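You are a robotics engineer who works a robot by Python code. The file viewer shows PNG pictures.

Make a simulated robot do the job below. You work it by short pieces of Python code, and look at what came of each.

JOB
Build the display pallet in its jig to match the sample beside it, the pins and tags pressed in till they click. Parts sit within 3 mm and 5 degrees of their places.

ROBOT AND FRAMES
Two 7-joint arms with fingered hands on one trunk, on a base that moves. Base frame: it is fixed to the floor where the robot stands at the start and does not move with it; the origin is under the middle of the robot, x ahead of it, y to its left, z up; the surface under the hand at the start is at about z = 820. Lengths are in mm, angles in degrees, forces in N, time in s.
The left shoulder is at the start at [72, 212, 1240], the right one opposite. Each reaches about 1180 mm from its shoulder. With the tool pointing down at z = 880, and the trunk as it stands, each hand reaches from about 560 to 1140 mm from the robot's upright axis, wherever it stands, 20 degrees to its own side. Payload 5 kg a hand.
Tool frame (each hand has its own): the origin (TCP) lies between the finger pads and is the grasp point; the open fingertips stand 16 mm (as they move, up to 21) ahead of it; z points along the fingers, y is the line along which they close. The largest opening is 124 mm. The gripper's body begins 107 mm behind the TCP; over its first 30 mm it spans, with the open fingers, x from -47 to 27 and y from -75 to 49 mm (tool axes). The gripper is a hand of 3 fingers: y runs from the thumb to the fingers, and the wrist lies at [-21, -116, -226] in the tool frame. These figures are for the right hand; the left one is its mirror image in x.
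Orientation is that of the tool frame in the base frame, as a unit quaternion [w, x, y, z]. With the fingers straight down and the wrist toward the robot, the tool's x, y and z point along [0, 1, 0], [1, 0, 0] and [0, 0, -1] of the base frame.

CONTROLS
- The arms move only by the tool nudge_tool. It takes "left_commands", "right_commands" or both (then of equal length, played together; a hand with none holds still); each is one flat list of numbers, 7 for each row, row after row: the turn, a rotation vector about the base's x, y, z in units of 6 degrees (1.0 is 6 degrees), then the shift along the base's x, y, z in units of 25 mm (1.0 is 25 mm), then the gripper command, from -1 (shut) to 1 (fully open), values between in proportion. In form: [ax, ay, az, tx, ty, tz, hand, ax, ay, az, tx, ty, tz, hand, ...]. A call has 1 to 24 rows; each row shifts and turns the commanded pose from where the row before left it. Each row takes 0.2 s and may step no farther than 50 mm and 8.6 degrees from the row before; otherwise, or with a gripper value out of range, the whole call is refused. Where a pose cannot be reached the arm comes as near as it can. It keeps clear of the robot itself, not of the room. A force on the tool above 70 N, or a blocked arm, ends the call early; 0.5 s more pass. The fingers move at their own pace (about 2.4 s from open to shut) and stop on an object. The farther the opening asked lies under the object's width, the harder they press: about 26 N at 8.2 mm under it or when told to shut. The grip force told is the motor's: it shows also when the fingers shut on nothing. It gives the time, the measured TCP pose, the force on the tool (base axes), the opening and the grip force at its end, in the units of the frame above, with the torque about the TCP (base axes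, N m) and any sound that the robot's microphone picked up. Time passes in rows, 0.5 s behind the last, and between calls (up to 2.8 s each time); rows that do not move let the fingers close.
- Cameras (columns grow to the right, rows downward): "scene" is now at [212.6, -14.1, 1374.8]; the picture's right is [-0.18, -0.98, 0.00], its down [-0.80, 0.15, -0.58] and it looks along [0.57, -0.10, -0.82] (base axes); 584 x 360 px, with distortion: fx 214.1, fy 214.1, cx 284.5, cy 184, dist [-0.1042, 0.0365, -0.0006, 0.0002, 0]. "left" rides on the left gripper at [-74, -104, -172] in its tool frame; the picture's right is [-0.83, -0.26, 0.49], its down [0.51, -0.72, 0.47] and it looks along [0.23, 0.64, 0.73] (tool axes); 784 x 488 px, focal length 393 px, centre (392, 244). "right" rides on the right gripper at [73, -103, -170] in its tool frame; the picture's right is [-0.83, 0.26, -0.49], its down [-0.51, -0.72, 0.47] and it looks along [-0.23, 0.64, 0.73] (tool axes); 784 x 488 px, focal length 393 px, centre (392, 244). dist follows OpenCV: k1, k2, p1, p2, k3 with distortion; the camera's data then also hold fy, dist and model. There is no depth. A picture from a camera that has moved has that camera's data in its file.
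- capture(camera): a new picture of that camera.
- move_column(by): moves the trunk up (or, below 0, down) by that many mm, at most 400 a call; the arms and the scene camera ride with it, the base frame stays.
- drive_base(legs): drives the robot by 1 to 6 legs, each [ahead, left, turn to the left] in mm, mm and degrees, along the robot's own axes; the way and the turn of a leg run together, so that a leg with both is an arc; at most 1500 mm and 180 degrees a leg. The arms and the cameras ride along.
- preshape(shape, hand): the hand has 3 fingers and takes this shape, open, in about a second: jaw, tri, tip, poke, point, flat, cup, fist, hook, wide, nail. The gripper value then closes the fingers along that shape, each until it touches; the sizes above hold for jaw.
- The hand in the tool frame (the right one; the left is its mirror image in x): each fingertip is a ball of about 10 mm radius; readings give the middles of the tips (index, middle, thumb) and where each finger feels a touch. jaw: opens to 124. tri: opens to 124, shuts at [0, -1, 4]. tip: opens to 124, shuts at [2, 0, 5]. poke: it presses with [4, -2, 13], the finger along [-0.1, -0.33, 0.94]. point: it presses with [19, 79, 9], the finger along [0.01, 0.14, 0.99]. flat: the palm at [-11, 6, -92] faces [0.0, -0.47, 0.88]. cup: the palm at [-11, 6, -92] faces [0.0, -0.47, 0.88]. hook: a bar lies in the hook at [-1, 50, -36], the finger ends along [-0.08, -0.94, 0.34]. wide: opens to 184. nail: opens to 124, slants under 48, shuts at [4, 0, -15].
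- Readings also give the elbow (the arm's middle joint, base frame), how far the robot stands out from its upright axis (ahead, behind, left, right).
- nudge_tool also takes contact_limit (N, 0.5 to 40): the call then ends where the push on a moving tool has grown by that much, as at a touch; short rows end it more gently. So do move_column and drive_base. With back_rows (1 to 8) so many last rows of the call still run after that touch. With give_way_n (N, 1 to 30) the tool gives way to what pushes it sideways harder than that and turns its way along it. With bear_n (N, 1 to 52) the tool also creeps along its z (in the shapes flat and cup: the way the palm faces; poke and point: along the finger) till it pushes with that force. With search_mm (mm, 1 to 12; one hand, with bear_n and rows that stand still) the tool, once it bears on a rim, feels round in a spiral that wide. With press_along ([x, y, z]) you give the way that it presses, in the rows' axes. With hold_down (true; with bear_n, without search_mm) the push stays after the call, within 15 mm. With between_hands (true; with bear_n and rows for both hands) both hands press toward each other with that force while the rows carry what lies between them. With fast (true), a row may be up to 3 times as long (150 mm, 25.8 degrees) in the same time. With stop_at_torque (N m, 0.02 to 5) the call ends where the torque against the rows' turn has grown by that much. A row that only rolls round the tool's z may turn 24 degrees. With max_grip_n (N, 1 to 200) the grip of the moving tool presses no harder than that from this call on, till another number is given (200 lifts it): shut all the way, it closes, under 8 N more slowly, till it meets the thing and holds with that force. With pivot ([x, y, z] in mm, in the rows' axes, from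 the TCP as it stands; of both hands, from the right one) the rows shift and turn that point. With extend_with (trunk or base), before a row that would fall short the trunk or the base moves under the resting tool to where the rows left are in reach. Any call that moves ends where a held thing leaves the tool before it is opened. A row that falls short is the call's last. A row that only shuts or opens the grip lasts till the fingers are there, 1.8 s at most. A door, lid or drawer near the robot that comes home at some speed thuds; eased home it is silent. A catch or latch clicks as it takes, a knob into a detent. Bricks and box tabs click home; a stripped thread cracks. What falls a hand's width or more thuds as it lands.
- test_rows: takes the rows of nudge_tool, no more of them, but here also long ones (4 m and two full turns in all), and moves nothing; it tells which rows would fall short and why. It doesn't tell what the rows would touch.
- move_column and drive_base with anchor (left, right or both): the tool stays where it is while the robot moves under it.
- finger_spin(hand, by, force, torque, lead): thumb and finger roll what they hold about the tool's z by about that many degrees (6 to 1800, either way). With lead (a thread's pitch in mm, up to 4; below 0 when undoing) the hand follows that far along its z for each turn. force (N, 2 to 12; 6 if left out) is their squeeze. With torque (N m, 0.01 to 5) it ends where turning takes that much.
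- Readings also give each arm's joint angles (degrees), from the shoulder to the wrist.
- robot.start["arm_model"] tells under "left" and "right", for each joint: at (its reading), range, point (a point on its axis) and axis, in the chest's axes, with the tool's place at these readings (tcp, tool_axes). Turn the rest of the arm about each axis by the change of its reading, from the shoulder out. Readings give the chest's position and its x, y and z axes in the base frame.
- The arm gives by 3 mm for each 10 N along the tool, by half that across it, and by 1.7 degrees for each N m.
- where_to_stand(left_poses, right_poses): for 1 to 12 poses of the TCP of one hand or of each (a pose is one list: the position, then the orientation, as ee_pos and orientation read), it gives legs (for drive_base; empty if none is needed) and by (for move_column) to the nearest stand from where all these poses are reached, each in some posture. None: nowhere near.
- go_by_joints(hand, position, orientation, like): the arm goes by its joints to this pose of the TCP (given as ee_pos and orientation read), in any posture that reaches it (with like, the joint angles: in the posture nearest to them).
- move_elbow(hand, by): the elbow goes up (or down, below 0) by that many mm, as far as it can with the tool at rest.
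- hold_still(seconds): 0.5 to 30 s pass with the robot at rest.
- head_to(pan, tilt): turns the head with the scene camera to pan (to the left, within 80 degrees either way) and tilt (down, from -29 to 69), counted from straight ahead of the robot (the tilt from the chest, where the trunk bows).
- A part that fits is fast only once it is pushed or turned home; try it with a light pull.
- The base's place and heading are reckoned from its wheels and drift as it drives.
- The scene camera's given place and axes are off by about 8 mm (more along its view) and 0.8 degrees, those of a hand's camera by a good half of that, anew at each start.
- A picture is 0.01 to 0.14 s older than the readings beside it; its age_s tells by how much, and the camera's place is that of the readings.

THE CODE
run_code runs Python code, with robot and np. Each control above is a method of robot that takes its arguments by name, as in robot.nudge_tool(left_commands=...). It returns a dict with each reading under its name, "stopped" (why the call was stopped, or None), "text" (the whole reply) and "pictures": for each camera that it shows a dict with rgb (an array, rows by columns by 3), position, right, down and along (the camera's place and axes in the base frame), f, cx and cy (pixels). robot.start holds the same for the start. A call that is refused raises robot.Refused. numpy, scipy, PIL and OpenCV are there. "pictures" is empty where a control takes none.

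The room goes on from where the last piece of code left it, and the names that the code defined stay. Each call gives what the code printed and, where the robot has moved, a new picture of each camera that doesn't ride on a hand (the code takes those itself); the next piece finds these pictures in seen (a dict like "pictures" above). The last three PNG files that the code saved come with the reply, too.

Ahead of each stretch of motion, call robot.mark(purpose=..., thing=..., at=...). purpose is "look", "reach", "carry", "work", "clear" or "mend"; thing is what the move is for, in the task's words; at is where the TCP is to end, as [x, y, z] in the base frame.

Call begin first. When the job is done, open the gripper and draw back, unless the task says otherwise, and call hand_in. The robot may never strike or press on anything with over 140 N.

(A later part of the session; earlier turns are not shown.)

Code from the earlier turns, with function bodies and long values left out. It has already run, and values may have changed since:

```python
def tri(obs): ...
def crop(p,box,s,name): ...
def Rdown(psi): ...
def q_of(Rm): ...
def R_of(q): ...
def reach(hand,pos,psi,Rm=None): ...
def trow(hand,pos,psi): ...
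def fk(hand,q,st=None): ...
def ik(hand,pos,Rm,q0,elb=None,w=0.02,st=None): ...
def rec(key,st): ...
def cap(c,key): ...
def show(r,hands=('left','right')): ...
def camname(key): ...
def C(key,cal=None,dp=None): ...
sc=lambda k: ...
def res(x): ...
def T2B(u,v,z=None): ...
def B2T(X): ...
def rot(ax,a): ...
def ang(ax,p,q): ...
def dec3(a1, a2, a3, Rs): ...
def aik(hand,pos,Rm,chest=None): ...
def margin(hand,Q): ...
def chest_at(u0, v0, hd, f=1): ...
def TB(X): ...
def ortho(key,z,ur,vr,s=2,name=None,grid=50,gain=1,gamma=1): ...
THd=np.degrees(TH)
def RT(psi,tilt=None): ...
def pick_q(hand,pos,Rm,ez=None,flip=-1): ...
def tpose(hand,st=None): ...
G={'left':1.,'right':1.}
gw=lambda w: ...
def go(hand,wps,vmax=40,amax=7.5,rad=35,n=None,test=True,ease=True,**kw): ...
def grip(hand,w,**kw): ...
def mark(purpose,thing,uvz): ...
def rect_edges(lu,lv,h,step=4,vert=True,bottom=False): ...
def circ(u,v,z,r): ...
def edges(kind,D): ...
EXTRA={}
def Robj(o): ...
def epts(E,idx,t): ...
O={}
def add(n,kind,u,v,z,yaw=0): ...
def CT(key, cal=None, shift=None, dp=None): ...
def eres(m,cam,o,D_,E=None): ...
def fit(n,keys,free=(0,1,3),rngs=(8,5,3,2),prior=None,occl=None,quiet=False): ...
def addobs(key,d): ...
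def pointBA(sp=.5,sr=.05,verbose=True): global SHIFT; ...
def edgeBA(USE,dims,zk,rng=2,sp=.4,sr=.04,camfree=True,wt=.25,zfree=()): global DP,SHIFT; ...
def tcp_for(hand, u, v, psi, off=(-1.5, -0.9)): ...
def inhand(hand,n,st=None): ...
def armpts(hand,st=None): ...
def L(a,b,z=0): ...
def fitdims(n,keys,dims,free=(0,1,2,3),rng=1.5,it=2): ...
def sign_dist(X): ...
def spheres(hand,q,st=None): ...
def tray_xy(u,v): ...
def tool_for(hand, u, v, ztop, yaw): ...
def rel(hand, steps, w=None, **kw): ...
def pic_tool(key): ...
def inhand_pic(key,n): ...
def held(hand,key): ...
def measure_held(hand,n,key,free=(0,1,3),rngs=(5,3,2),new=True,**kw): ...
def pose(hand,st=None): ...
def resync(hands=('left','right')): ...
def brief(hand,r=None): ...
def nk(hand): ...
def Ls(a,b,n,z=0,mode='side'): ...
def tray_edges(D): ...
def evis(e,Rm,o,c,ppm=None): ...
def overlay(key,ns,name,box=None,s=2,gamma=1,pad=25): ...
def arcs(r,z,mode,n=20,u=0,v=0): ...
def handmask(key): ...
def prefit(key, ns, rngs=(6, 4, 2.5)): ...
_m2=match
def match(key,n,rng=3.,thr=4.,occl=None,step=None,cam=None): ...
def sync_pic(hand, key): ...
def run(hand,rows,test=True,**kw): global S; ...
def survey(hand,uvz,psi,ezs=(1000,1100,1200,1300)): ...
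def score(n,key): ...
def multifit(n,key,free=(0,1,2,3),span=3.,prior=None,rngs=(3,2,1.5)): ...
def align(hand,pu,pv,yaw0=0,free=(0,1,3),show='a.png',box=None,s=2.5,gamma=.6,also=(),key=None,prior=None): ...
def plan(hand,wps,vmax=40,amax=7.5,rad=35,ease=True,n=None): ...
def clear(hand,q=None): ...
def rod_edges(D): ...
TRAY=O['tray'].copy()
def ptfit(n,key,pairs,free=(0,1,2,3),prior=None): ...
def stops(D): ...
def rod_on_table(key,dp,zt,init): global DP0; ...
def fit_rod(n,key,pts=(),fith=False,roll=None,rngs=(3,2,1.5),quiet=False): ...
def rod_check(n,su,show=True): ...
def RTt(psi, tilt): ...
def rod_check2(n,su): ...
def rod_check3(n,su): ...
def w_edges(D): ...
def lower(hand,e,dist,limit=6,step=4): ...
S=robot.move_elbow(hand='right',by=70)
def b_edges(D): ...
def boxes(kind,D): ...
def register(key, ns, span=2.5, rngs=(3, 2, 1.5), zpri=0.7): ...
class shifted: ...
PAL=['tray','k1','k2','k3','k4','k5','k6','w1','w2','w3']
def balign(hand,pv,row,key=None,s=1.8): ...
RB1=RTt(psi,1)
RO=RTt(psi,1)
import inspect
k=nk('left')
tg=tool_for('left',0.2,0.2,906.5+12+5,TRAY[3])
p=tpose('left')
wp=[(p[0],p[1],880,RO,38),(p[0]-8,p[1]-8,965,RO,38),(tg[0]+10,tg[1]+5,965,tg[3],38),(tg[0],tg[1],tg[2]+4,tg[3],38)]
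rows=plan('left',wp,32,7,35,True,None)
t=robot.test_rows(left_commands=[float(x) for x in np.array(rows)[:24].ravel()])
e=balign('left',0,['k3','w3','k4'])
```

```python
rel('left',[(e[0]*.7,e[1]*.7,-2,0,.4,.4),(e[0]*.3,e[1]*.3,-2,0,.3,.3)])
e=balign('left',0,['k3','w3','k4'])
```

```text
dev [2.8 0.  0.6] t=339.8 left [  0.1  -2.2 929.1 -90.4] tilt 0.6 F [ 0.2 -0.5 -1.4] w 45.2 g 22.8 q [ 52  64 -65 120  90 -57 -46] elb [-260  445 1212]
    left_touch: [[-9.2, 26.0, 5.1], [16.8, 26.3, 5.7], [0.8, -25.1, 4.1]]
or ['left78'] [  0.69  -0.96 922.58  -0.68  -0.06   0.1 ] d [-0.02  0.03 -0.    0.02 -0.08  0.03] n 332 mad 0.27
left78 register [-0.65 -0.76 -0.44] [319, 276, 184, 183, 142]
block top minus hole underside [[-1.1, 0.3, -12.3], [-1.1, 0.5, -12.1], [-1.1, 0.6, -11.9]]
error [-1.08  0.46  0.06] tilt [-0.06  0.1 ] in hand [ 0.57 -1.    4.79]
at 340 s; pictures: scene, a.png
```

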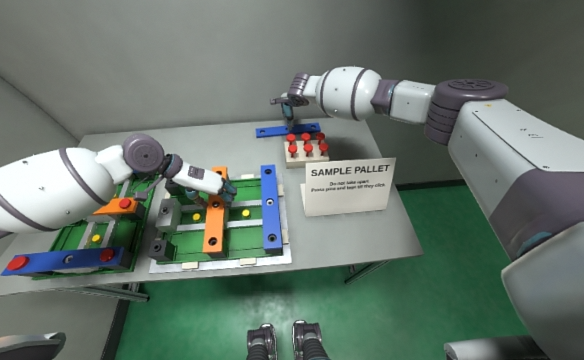

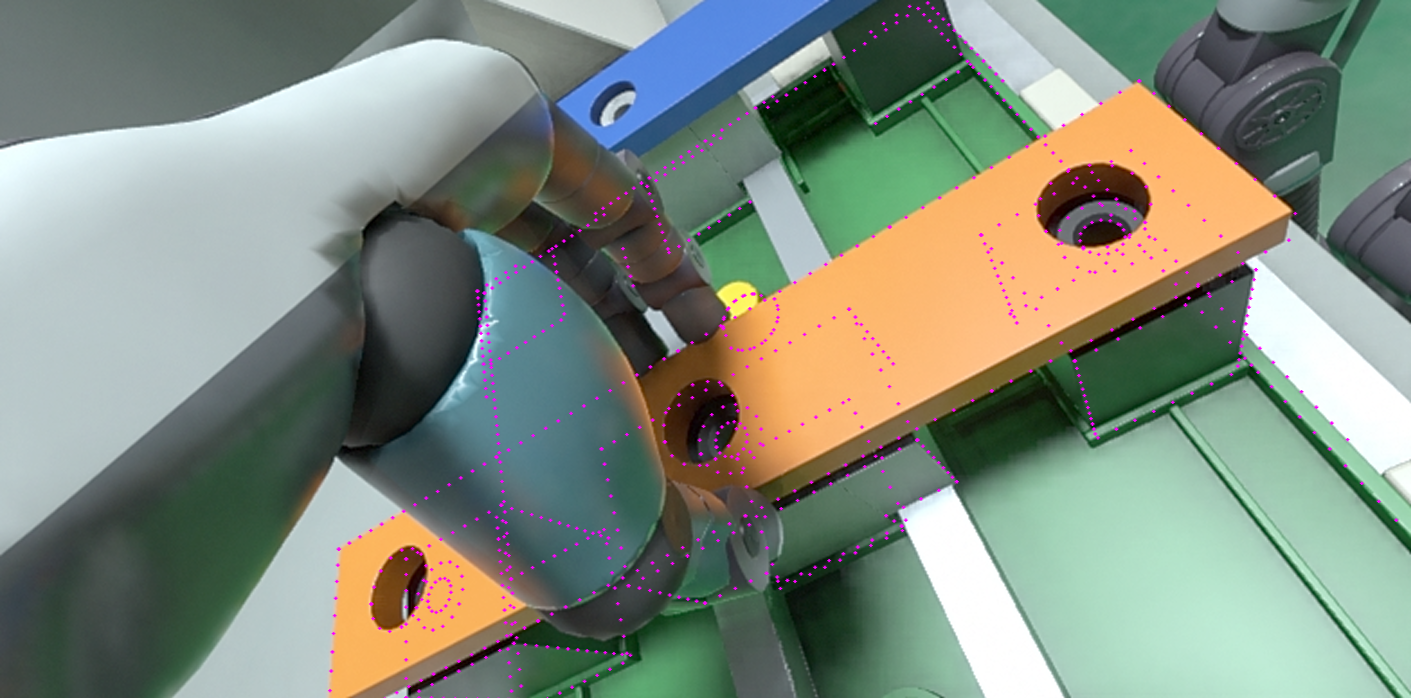

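```python
rel('left',[(e[0],e[1],-1.5),(0,0,-2.5),(0,0,-3),(0,0,-3),(0,0,-2),(0,0,-2),(0,0,-2)],contact_limit=7)
e=balign('left',0,['k3','w3','k4'])
```

```text
dev [ 1.6 -1.   6.5] t=341.7 left [ -1.2  -2.7 919.2 -90.4] tilt 0.5 F [ 0.3  0.2 -0.4] w 45.2 g 22.3 q [ 51  64 -65 120  90 -56 -46] elb [-265  446 1209]
    STOP stopped in row 7 (left hand): the force on the tool changed by as much as was asked; the c
    left_touch: [[-8.0, 25.2, 5.1], [14.9, 25.2, 4.7], [0.3, -27.1, 4.1]]
or ['left79'] [ -0.95   0.58 913.41  -0.31  -0.08   0.19] d [-0.16  0.03 -0.01  0.35  0.    0.01] n 336 mad 0.29
left79 register [-0.36  0.1   0.16] [305, 214, 135, 131, 117]
block top minus hole underside [[0.9, 0.4, -2.8], [0.9, -0.2, -2.4], [0.9, -0.9, -2.0]]
error [ 0.88 -0.23 -0.31] tilt [-0.08  0.19] in hand [ 0.41 -1.03  4.8 ]
at 342 s; pictures: scene, a.png
```

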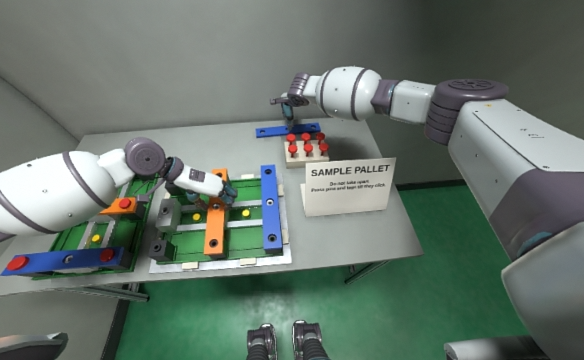

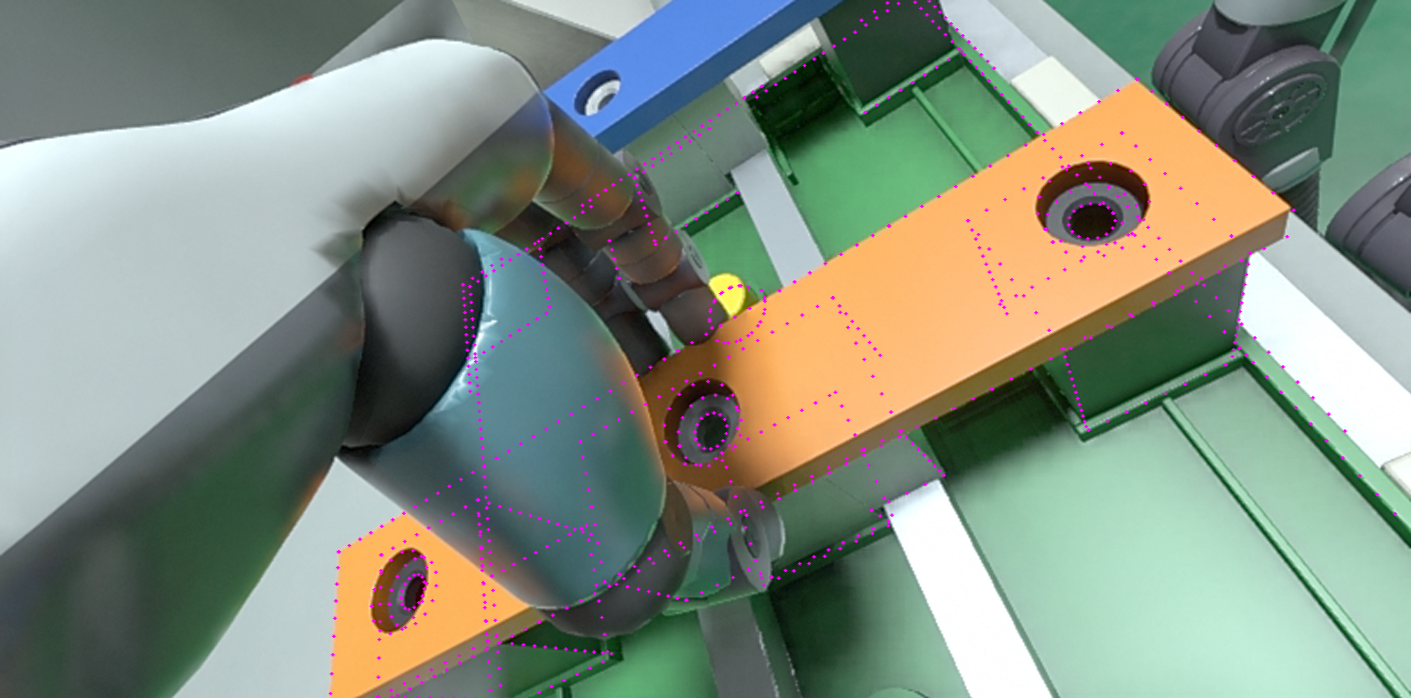

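```python
mark('clear','orange board',(-120,400,1040))
rel('left',[(0,0,-0.3)],w=66)
p=tpose('left')
go('left',[(p[0],p[1],985,-90,70)],vmax=30,ease=True)
k=nk('left');cap('left',k); kL=k
x=register(k,PAL)
with shifted(PAL,x):
    O['or']=np.r_[0.2+x[0],0.2+x[1],912.5,-0.6,0,0]; fit('or',k,free=(0,1,2,3),rngs=(5,3,2,1.5)); print(O['or'][:3]-x)
    O['b2']=np.r_[-1.6+x[0],-169.7+x[1],912.5,-0.6,0,0]; fit('b2',k,free=(0,1,2,3),rngs=(5,3,2,1.5)); print(O['b2'][:3]-x)
    overlay(k,['or','b2','k3','k4','k6','w3','w2'],'a.png',s=1.8,box=(0,0,784,488),gamma=.7)
O['or'][:3]-=x;O['b2'][:3]-=x
```

```text
dev [-0.9  0.1 -0.5] t=343.1 left [ -2.1  -2.6 918.4 -90.4] tilt 0.6 F [-0.5  0.2  0.8] w 64.5 g 0.1 q [ 51  64 -65 120  90 -56 -46] elb [-264  448 1207]
dev [-0.1 -0.1  0.8] t=344.3 left [ -1.6  -2.8 985.8 -90.1] tilt 0.4 F [-0.4  0.6 -0.2] w 68.3 g 0.1 q [ 55  65 -62 124  93 -60 -42] elb [-262  454 1228]
left80 register [-0.83  0.52 -0.08] [262, 261, 200, 126, 115]
or ['left80'] [ -1.54   1.09 913.53  -0.33   0.     0.  ] d [-0.91  0.37  1.03  0.27] n 227 mad 0.25
[ -0.71   0.57 913.61]
b2 ['left80'] [  -0.84 -165.73  916.31   -1.17    0.      0.  ] d [ 1.59  3.44  3.81 -0.57] n 144 mad 0.26
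[  -0.01 -166.26  916.39]
at 344 s; pictures: scene, a.png
```

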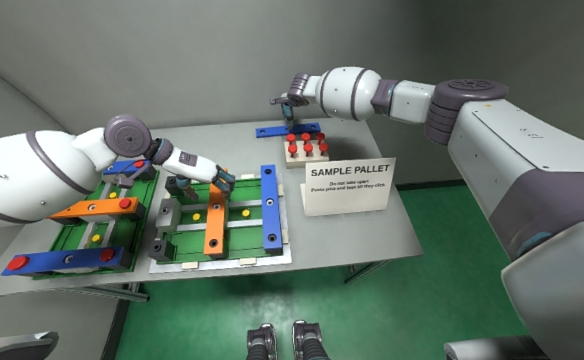

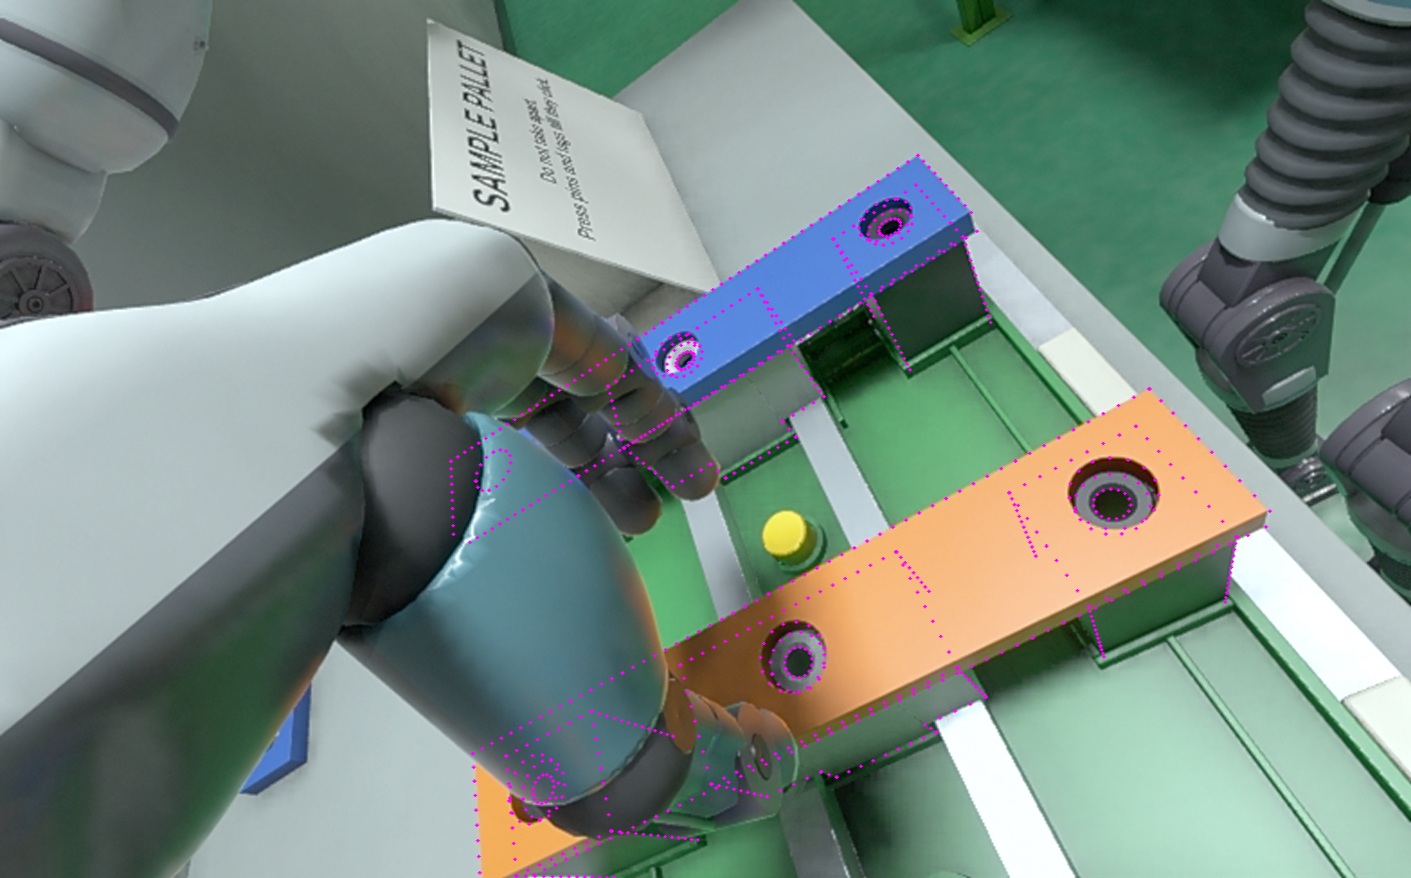

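```python
go('left',[(-20,40,1030,-88,70),(-120,420,1060,-60,70)],vmax=48,rad=40)
print(clear('left'))
k=nk('right');cap('right',k);kb1=k
fit('b1',k,free=(0,1,2,3),rngs=(5,3,2,1.5)); print(pic_tool(k)[0], inhand_pic(k,'b1'))
overlay(k,['b1'],'a.png',s=1.5,box=(0,0,784,488),gamma=.7)
```

```text
dev [-2.7  0.1  0.8] t=346.9 left [-122.7  420.1 1060.8  -60.1] tilt 0.3 F [-0.5 -1.6 -0.1] w 68.4 g 0.0 q [ 56 114 -75 111 140 -51 -86] elb [-550  488 1492]
{'sign': 837, 'cam_sign': 841, 'sample': 310, 'pallet': 411}
b1 ['right81'] [ 419.28 -279.    832.74   92.64    0.      0.  ] d [0.49 0.05 0.78 0.  ] n 217 mad 0.15
[ 416.22 -275.64  887.56] (array([-3.74,  2.01, 54.84]), array([[ 1.  ,  0.01,  0.  ],
       [ 0.01, -1.  ,  0.02],
       [ 0.  , -0.02, -1.  ]]))
at 347 s; pictures: scene, a.png
```

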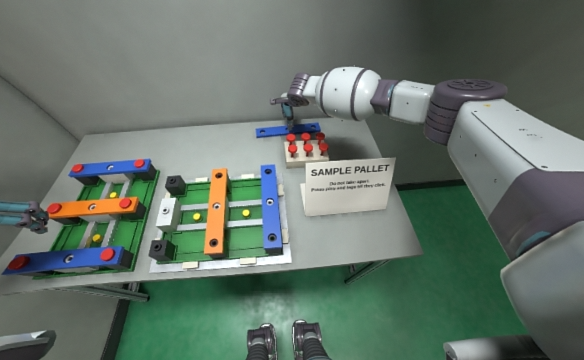

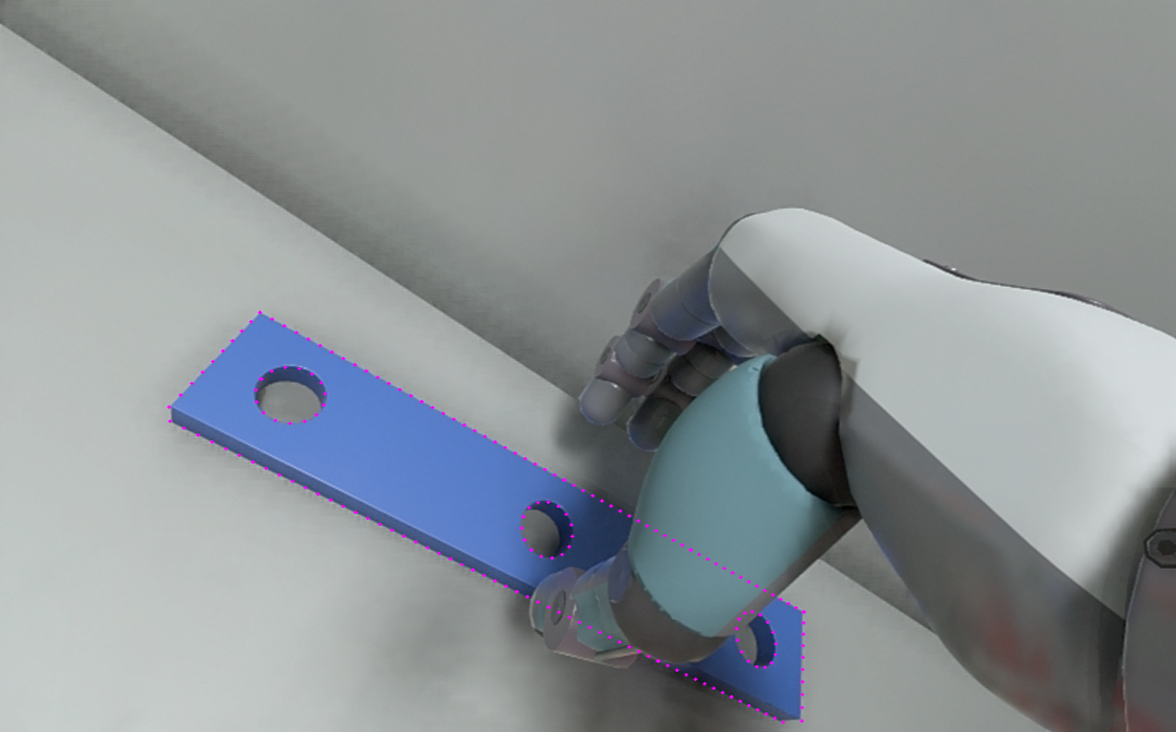

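```python
o=O['b1']; xy=tcp_for('right',o[0],o[1],o[3]-90,off=(-1.5,0.5)); print(xy)
mark('reach','blue board',(xy[0],xy[1],837))
sync_pic('right',kb1)
go('right',[(xy[0],xy[1],o[2]+32,RB1,63)],vmax=16)
k=nk('right');cap('right',k)
fit('b1',k,free=(0,1,2,3),rngs=(5,3,2,1.5)); print(pic_tool(k)[0], inhand_pic(k,'b1'))
overlay(k,['b1'],'a.png',s=1.5,box=(0,0,784,488),gamma=.7)
```

```text
[ 418.71 -277.52]
dev [-0.6 -0.4 -1.7] t=347.9 right [ 418.1 -277.9  863.     2.6] tilt 0.9 F [-0.2 -1.1 -0.2] w 63.7 g 0.2 q [ 81  26 -97  68  46 -46  60] elb [ -25 -569 1237]
b1 ['right82'] [ 419.06 -278.05  831.84   92.64    0.      0.  ] d [-0.23  0.95 -0.9   0.  ] n 225 mad 0.17
[ 418.2  -275.77  864.45] (array([-2.52,  0.29, 32.61]), array([[ 1.  , -0.  ,  0.01],
       [-0.  , -1.  ,  0.01],
       [ 0.01, -0.01, -1.  ]]))
at 348 s; pictures: scene, a.png
```

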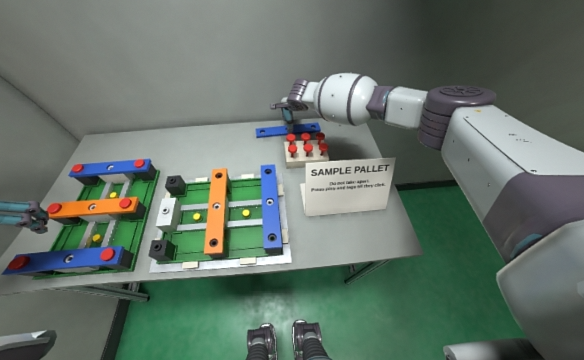

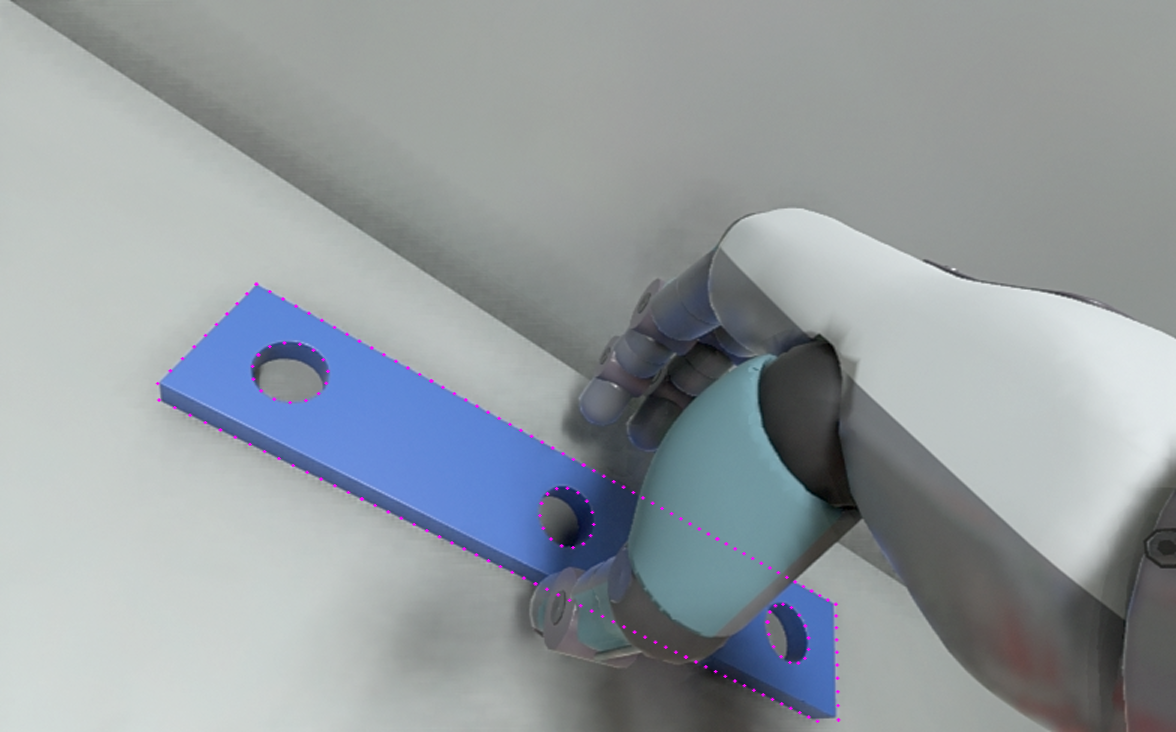

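```python
rel('right',[(0.1,-0.3,-5),(0.1,-0.2,-5),(0,0,-5),(0,0,-4),(0,0,-3),(0,0,-2),(0,0,-2),(0,0,-2),(0,0,-2),(0,0,-2)],contact_limit=4)
k=nk('right');cap('right',k)
fit('b1',k,free=(0,1,2,3),rngs=(6,4,2.5,1.5)); print(pic_tool(k)[0], inhand_pic(k,'b1'))
overlay(k,['b1'],'a.png',s=1.5,box=(0,0,784,488),gamma=.7)
```

```text
dev [-1.9  0.3  4.2] t=350.3 right [ 416.7 -277.9  836.3    2.6] tilt 0.9 F [0.8 0.4 0.8] w 64.1 g 0.0 q [ 79  24 -97  65  45 -44  60] elb [ -25 -560 1223]
    STOP stopped in row 9 (right hand): the force on the tool changed by as much as was asked; the 
    right_touch: [None, None, [4.4, -47.8, 15.6]]
b1 ['right83'] [ 418.35 -280.43  831.98   92.74    0.      0.  ] d [-0.71 -2.38  0.14  0.1 ] n 216 mad 0.12
[ 417.87 -277.74  836.51] (array([-2.73,  0.3 ,  4.53]), array([[ 1.  , -0.  ,  0.  ],
       [-0.  , -1.  ,  0.01],
       [ 0.  , -0.01, -1.  ]]))
at 350 s; pictures: scene, a.png
```

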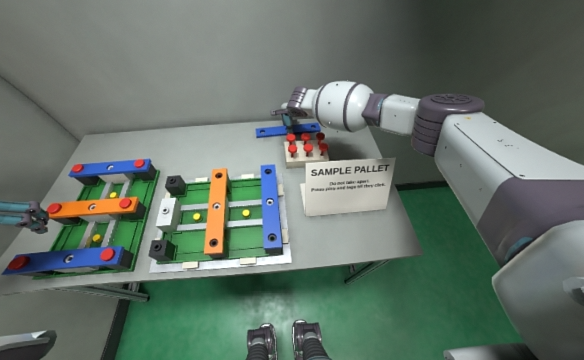

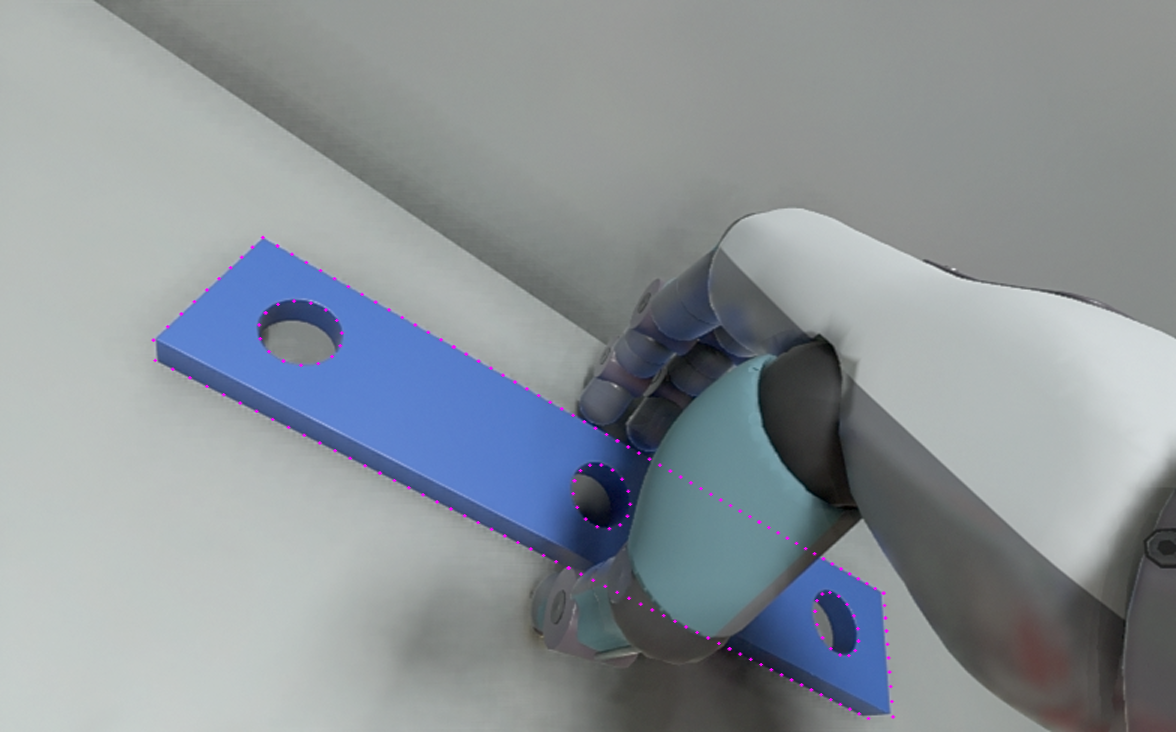

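```python
rel('right',[(0,0,-0.5)],w=55)
grip('right',38)
k=nk('right');measure_held('right','b1',k,free=(0,1,2,3,4,5),rngs=(5,3,2,1.5),prior=[.05,.05,.05,.05,.3,.3]); print(S['right_fingertips'])
overlay(k,['b1'],'a.png',s=1.5,box=(0,0,784,488),gamma=.7)
c=tray_xy(0,170)
tg=tool_for('right',c[0],c[1],906.5+12+7,180+TRAY[3]); print(tg[:3], np.degrees(np.arctan2(tg[3][1,1],tg[3][0,1]))-THd)
p=tpose('right')
wp=[(p[0]-12,p[1],975,RB1,38),(tg[0]+10,tg[1]-8,975,tg[3],38),(tg[0],tg[1],tg[2],tg[3],38)]
rows=plan('right',wp,36,7,35,True,None); print(len(rows))
t=robot.test_rows(right_commands=[float(x) for x in np.array(rows)[:24].ravel()]);print(t['text'][:300])
```

```text
dev [ 0.7 -1.3  0.4] t=351.4 right [ 417.5 -279.2  836.2    2.6] tilt 0.7 F [0.6 0.6 2.4] w 55.5 g 0.0 q [ 79  24 -97  65  46 -44  60] elb [ -25 -560 1223]
    right_touch: [None, None, [5.0, -45.8, 16.4]]
dev [ 0.6 -0.9 -0. ] t=352.7 right [ 417.6 -279.2  835.9    2.6] tilt 0.7 F [-0.5 -0.4  2.5] w 44.4 g 25.3 q [ 79  24 -97  64  46 -44  60] elb [ -25 -560 1223]
    right_touch: [[8.1, 25.4, 4.1], [-16.4, 24.7, 5.3], [0.8, -28.0, 5.3]]
b1 ['right84'] [ 417.33 -280.74  831.39   91.86    0.17   -0.44] d [-1.02 -0.31 -0.59 -0.88  0.17 -0.44] n 312 mad 0.16
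 in hand [-1.5  -1.14  4.99] rot [ 0.85 -0.16  0.2 ]
[[8.3, 32.5, 4.7], [-15.6, 32.2, 5.2], [0.1, -34.0, 2.8]]
(np.float64(0.5793362059906557), np.float64(171.35299432430736), np.float64(930.5002821751561)) 90.23011839046623
23
every row is in reach
right fingertips at the last pose, as now bent (base frame): [[569.0, 285.0, 926.0], [592.0, 291.0, 926.0], [593.0, 223.0, 927.0]]
at 353 s; pictures: scene, a.png
```

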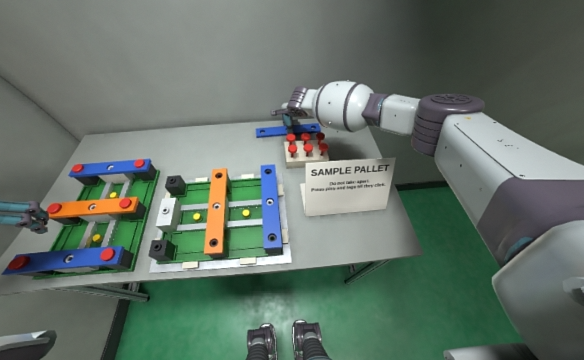

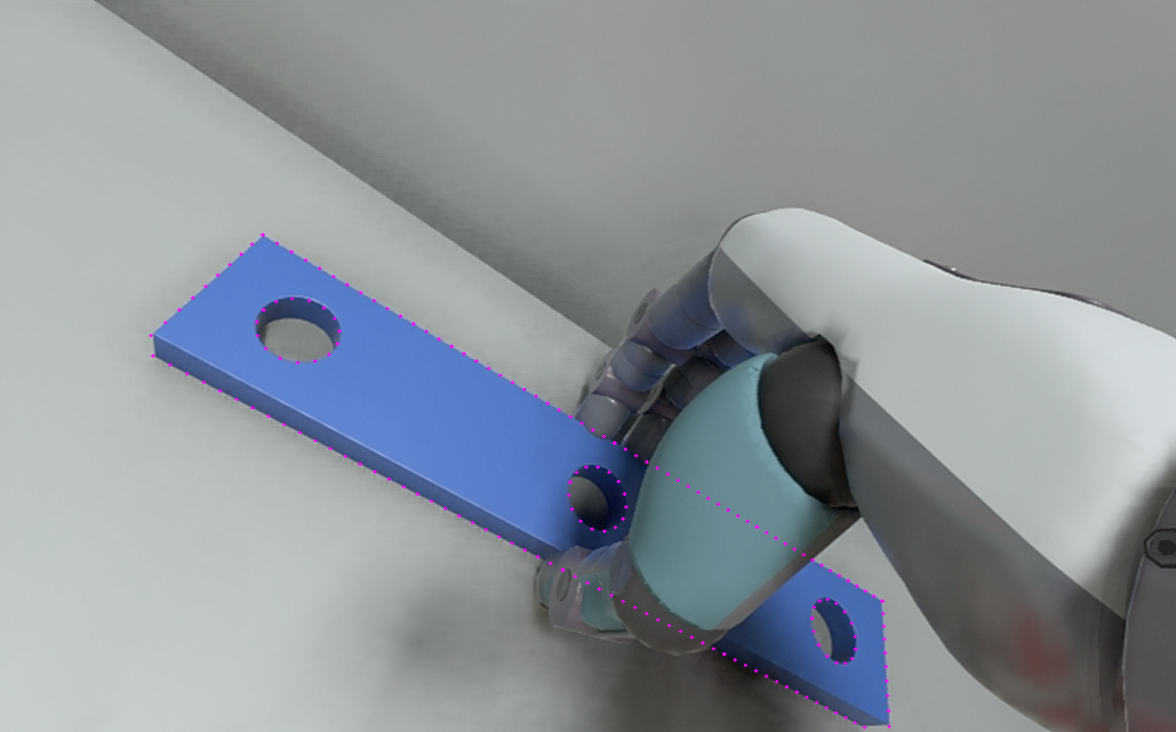

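```python
mark('carry','blue board',(tg[0],tg[1],918))
rel('right',[(0,0,4),(-0.5,0,9)])
go('right',wp,vmax=36,amax=7,rad=35)
print(clear('right'))
e=balign('right',170,['k2','w1','k1'])
```

```text
dev [-0.9 -1.8  2. ] t=353.6 right [ 415.8 -280.4  850.9    2.5] tilt 1.0 F [ 0.   0.  -1.9] w 44.4 g 21.2 q [ 79  25 -96  67  45 -45  60] elb [ -25 -566 1226]
    right_touch: [[8.6, 25.3, 4.7], [-14.3, 25.1, 5.2], [-0.2, -26.7, 4.4]]
dev [ 2.4 -0.9  1.5] t=358.6 right [  3.  170.4 932.   90.2] tilt 0.3 F [ 0.1 -0.2 -0.9] w 43.6 g 18.3 q [  86    2 -104   93   73  -40    6] elb [  21 -375 1264]
    right_touch: [[9.0, 24.9, 4.9], [-15.2, 24.9, 4.6], [-0.5, -26.5, 4.5]]
{'sign': 183, 'cam_sign': 377, 'sample': 264, 'pallet': 169}
b1 ['right85'] [  3.42 171.06 924.44 179.81   0.32   0.11] d [ 0.18 -0.45 -0.41  0.63  0.33  0.26] n 316 mad 0.25
right85 register [-0.43  1.04 -1.03] [218, 109, 96, 80, 69]
block top minus hole underside [[-1.7, 1.0, -14.8], [-1.7, 0.1, -14.6], [-1.8, -0.7, -14.3]]
error [-1.74  0.15 -0.43] tilt [0.32 0.11] in hand [-1.69 -1.59  5.4 ]
at 359 s; pictures: scene, a.png
```

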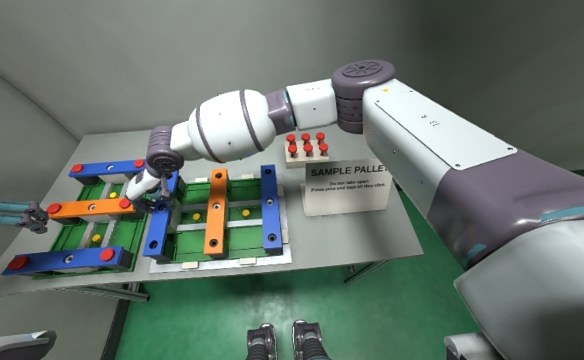

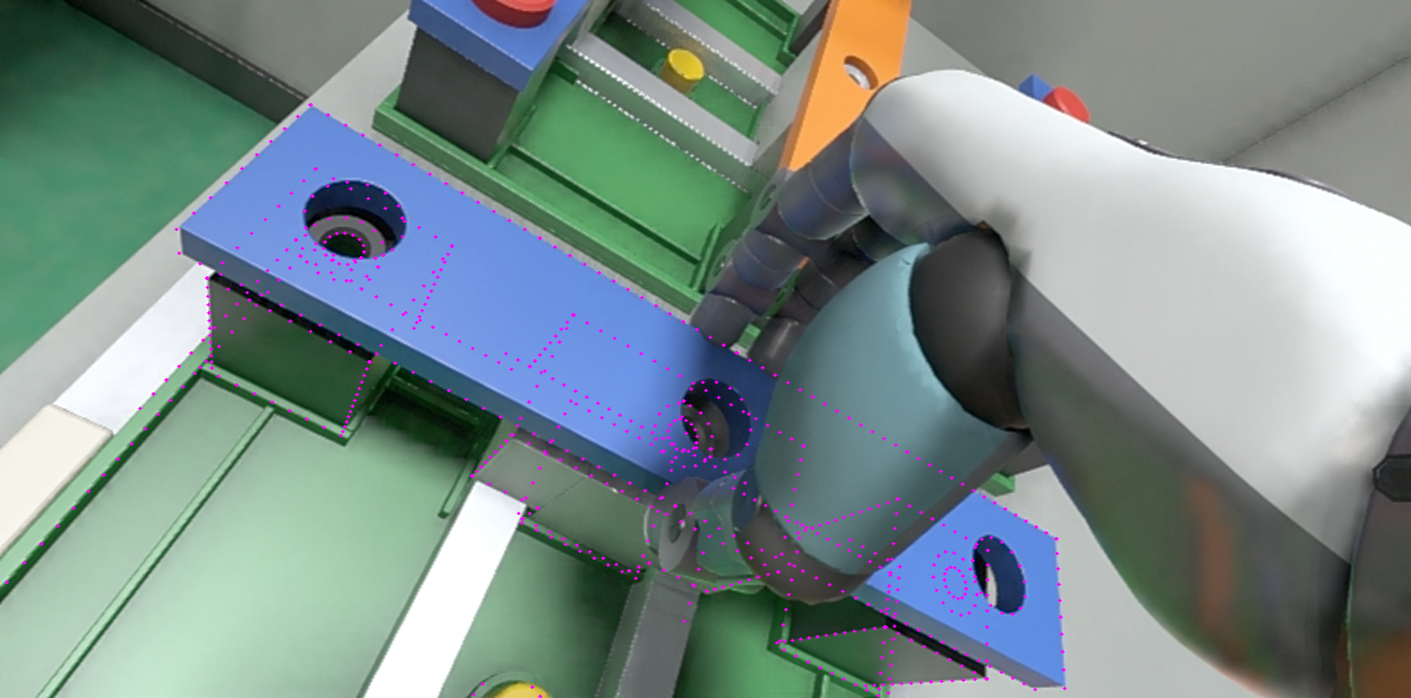

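```python
rel('right',[(e[0]*.7,e[1]*.7,-2,e[2]*.7),(e[0]*.3,e[1]*.3,-1.5,e[2]*.3)])
e=balign('right',170,['k2','w1','k1'])
```

```text
dev [-0.   1.7 -1.5] t=359.2 right [ -0.4 172.9 926.   90.2] tilt 0.2 F [ 0.2  0.3 -2.4] w 43.6 g 18.0 q [  86    2 -104   93   72  -40    6] elb [  20 -375 1266]
    right_touch: [[9.4, 24.5, 5.0], [-16.0, 25.0, 5.1], [0.0, -27.7, 3.5]]
b1 ['right86'] [  1.93 171.46 922.88 179.7    0.39   0.05] d [-0.05 -0.07 -0.06 -0.12  0.01  0.03] n 317 mad 0.25
right86 register [0.23 1.01 0.6 ] [213, 172, 131, 86, 56]
block top minus hole underside [[0.4, 0.4, -11.5], [0.4, -0.3, -11.4], [0.4, -1.0, -11.3]]
error [ 0.38 -0.3  -0.32] tilt [0.39 0.05] in hand [-1.63 -1.66  5.47]
at 359 s; pictures: scene, a.png
```

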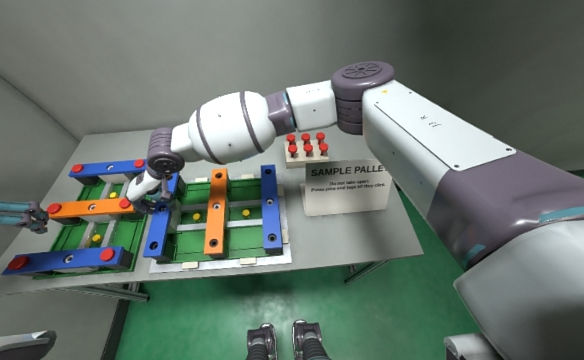

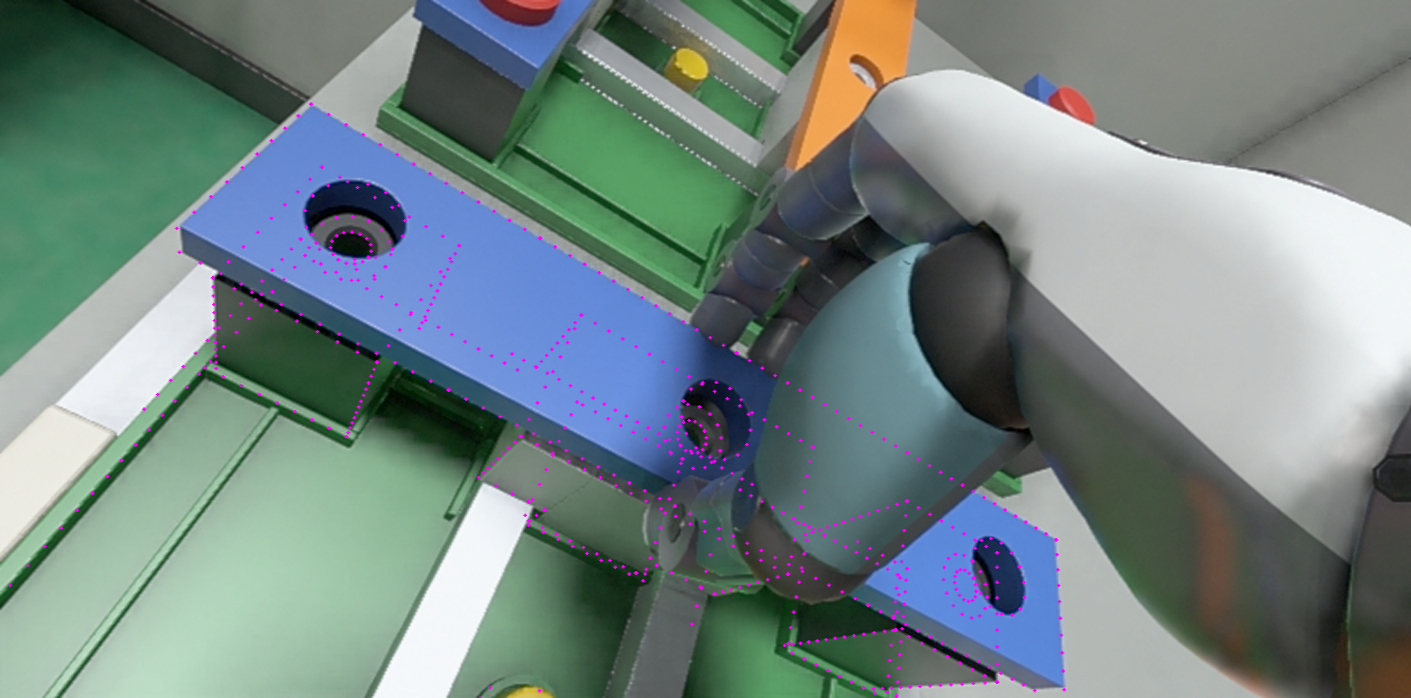

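```python
rel('right',[(e[0],e[1]-0.3,-1.5,e[2]),(0,0,-2.5),(0,0,-3),(0,0,-3),(0,0,-2),(0,0,-2),(0,0,-2)],contact_limit=7)
e=balign('right',170,['k2','w1','k1'])
```

```text
dev [0.1 0.5 7.4] t=361.0 right [  0.2 171.7 918.4  89.6] tilt 0.3 F [0.6 0.5 0.8] w 43.6 g 17.8 q [  85    2 -104   93   71  -39    7] elb [  17 -375 1257]
    STOP stopped in row 6 (right hand): the force on the tool changed by as much as was asked; the 
    right_touch: [[8.8, 24.8, 4.7], [-15.9, 24.1, 5.3], [0.1, -26.8, 3.9]]
b1 ['right87'] [  1.35 169.96 912.89 179.26   0.71   0.14] d [-0.1  -0.14  0.08 -0.04  0.27  0.04] n 315 mad 0.20
right87 register [-0.45  0.42 -0.6 ] [170, 85, 70, 64, 58]
block top minus hole underside [[0.3, 0.3, -2.9], [0.3, 0.5, -2.6], [0.3, 0.8, -2.3]]
error [0.31 0.54 0.12] tilt [0.71 0.14] in hand [-1.53 -1.8   5.38]
at 361 s; pictures: scene, a.png
```

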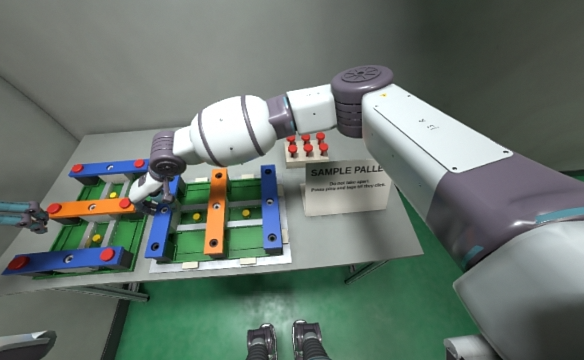

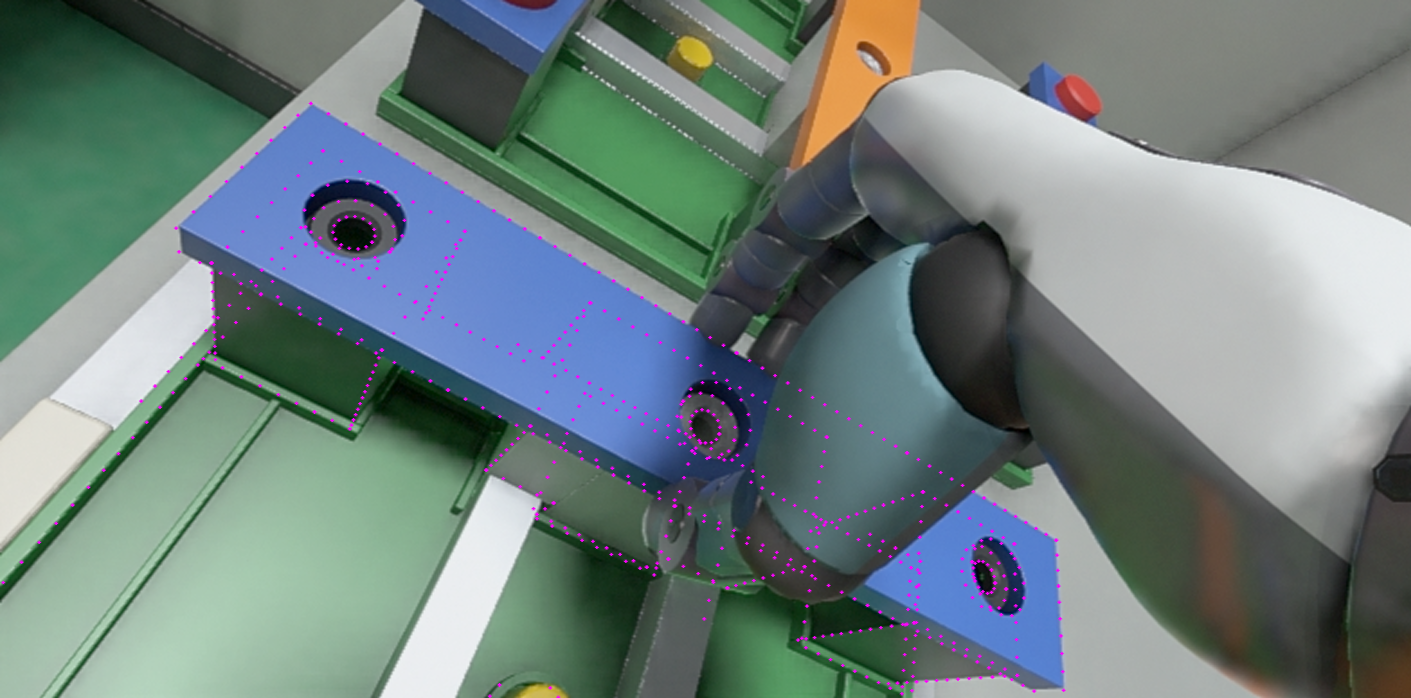

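```python
mark('clear','blue board',(0,171,985))
rel('right',[(0,0,-0.3)],w=64)
p=tpose('right')
go('right',[(p[0],p[1],975,90,60)],vmax=30)
k=nk('right');cap('right',k); kR=k
x=register(k,PAL)
with shifted(PAL,x):
    c=tray_xy(0,170)
    O['b1']=np.r_[c[0]+x[0],c[1]+x[1],913,-0.6,0,0]; fit('b1',k,free=(0,1,2,3),rngs=(5,3,2,1.5)); print(O['b1'][:3]-x)
    overlay(k,['b1'],'a.png',s=1.8,box=(0,0,784,488),gamma=.7)
O['b1'][:3]-=x
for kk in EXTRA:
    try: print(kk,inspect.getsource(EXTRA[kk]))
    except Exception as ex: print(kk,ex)
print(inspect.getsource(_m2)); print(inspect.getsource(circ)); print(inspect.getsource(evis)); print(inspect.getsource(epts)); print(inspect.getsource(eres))
```

```text
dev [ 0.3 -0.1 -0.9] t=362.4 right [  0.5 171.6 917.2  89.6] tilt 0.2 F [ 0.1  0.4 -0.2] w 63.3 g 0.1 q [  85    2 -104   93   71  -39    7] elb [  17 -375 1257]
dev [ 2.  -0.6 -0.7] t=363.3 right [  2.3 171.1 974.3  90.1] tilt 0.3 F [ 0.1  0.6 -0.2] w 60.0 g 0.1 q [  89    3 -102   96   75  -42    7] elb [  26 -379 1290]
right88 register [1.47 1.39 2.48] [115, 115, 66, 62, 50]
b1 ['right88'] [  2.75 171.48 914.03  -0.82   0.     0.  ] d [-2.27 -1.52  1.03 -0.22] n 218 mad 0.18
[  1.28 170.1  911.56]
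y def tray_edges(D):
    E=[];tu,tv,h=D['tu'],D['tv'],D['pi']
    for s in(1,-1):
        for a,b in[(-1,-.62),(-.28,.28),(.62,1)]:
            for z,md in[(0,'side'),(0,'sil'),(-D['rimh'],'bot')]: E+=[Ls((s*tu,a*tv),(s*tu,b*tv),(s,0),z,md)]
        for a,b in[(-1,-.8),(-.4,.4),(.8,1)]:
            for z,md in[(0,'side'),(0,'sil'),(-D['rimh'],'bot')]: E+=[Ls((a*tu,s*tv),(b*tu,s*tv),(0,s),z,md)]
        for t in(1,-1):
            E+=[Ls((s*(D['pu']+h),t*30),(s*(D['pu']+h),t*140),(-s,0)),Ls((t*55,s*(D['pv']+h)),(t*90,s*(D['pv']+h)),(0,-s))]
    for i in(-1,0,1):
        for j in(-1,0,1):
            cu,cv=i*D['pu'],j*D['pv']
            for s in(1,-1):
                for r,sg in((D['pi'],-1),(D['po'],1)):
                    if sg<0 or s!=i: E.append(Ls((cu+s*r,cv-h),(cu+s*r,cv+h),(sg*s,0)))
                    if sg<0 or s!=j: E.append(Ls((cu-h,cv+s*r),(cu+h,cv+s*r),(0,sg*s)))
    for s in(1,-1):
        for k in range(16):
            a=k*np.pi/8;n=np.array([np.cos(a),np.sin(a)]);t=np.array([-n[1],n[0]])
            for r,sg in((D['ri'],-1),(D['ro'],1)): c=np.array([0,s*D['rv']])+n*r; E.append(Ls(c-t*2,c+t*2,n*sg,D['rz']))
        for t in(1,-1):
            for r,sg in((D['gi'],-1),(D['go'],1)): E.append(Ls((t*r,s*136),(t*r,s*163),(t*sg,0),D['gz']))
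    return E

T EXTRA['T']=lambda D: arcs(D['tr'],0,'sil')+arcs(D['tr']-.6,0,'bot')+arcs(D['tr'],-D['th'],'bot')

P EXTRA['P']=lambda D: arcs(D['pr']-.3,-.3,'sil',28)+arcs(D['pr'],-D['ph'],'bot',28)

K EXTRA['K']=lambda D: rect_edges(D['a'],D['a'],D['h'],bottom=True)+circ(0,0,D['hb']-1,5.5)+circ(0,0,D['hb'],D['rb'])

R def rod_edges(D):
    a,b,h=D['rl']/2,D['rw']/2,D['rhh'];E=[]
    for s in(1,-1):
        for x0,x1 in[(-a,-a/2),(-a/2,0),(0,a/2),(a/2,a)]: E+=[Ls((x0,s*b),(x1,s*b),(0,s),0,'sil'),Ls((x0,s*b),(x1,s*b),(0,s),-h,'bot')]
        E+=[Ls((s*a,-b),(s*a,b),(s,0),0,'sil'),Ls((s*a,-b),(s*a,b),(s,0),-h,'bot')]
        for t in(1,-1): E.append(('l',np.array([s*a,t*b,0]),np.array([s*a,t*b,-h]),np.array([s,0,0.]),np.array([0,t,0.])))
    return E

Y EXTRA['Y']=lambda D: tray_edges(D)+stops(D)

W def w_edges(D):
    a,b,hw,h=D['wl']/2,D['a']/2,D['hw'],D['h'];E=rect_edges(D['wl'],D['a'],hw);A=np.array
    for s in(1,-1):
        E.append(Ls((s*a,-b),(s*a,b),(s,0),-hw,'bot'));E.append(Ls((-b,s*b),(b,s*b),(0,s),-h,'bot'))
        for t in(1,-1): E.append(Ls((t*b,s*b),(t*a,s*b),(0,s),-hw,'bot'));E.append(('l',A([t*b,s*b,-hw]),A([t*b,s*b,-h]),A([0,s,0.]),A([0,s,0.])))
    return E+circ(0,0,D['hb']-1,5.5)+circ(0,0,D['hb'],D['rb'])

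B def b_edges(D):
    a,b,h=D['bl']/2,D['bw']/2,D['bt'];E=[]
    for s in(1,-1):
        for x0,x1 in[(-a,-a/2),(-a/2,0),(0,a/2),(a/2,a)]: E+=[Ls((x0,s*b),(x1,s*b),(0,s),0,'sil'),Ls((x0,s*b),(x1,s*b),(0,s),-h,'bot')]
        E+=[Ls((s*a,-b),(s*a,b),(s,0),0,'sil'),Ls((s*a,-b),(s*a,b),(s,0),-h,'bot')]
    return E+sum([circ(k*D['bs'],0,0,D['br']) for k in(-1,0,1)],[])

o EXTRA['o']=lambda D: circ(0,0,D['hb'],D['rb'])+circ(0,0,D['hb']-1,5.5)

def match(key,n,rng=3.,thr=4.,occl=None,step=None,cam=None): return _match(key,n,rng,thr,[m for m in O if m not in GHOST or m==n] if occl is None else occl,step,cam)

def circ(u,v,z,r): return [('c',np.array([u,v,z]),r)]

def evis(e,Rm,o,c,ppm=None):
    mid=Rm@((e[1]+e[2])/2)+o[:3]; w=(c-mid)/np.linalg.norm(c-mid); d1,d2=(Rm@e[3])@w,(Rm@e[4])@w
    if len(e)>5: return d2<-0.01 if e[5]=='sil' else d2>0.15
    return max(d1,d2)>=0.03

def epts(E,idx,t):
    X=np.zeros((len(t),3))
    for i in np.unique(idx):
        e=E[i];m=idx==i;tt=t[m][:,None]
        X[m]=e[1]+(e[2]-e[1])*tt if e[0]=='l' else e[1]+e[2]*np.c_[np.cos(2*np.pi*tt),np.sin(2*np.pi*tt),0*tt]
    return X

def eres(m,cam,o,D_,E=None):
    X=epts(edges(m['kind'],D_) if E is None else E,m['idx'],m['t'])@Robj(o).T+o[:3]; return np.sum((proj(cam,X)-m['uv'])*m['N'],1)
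at 363 s; pictures: scene, a.png
```

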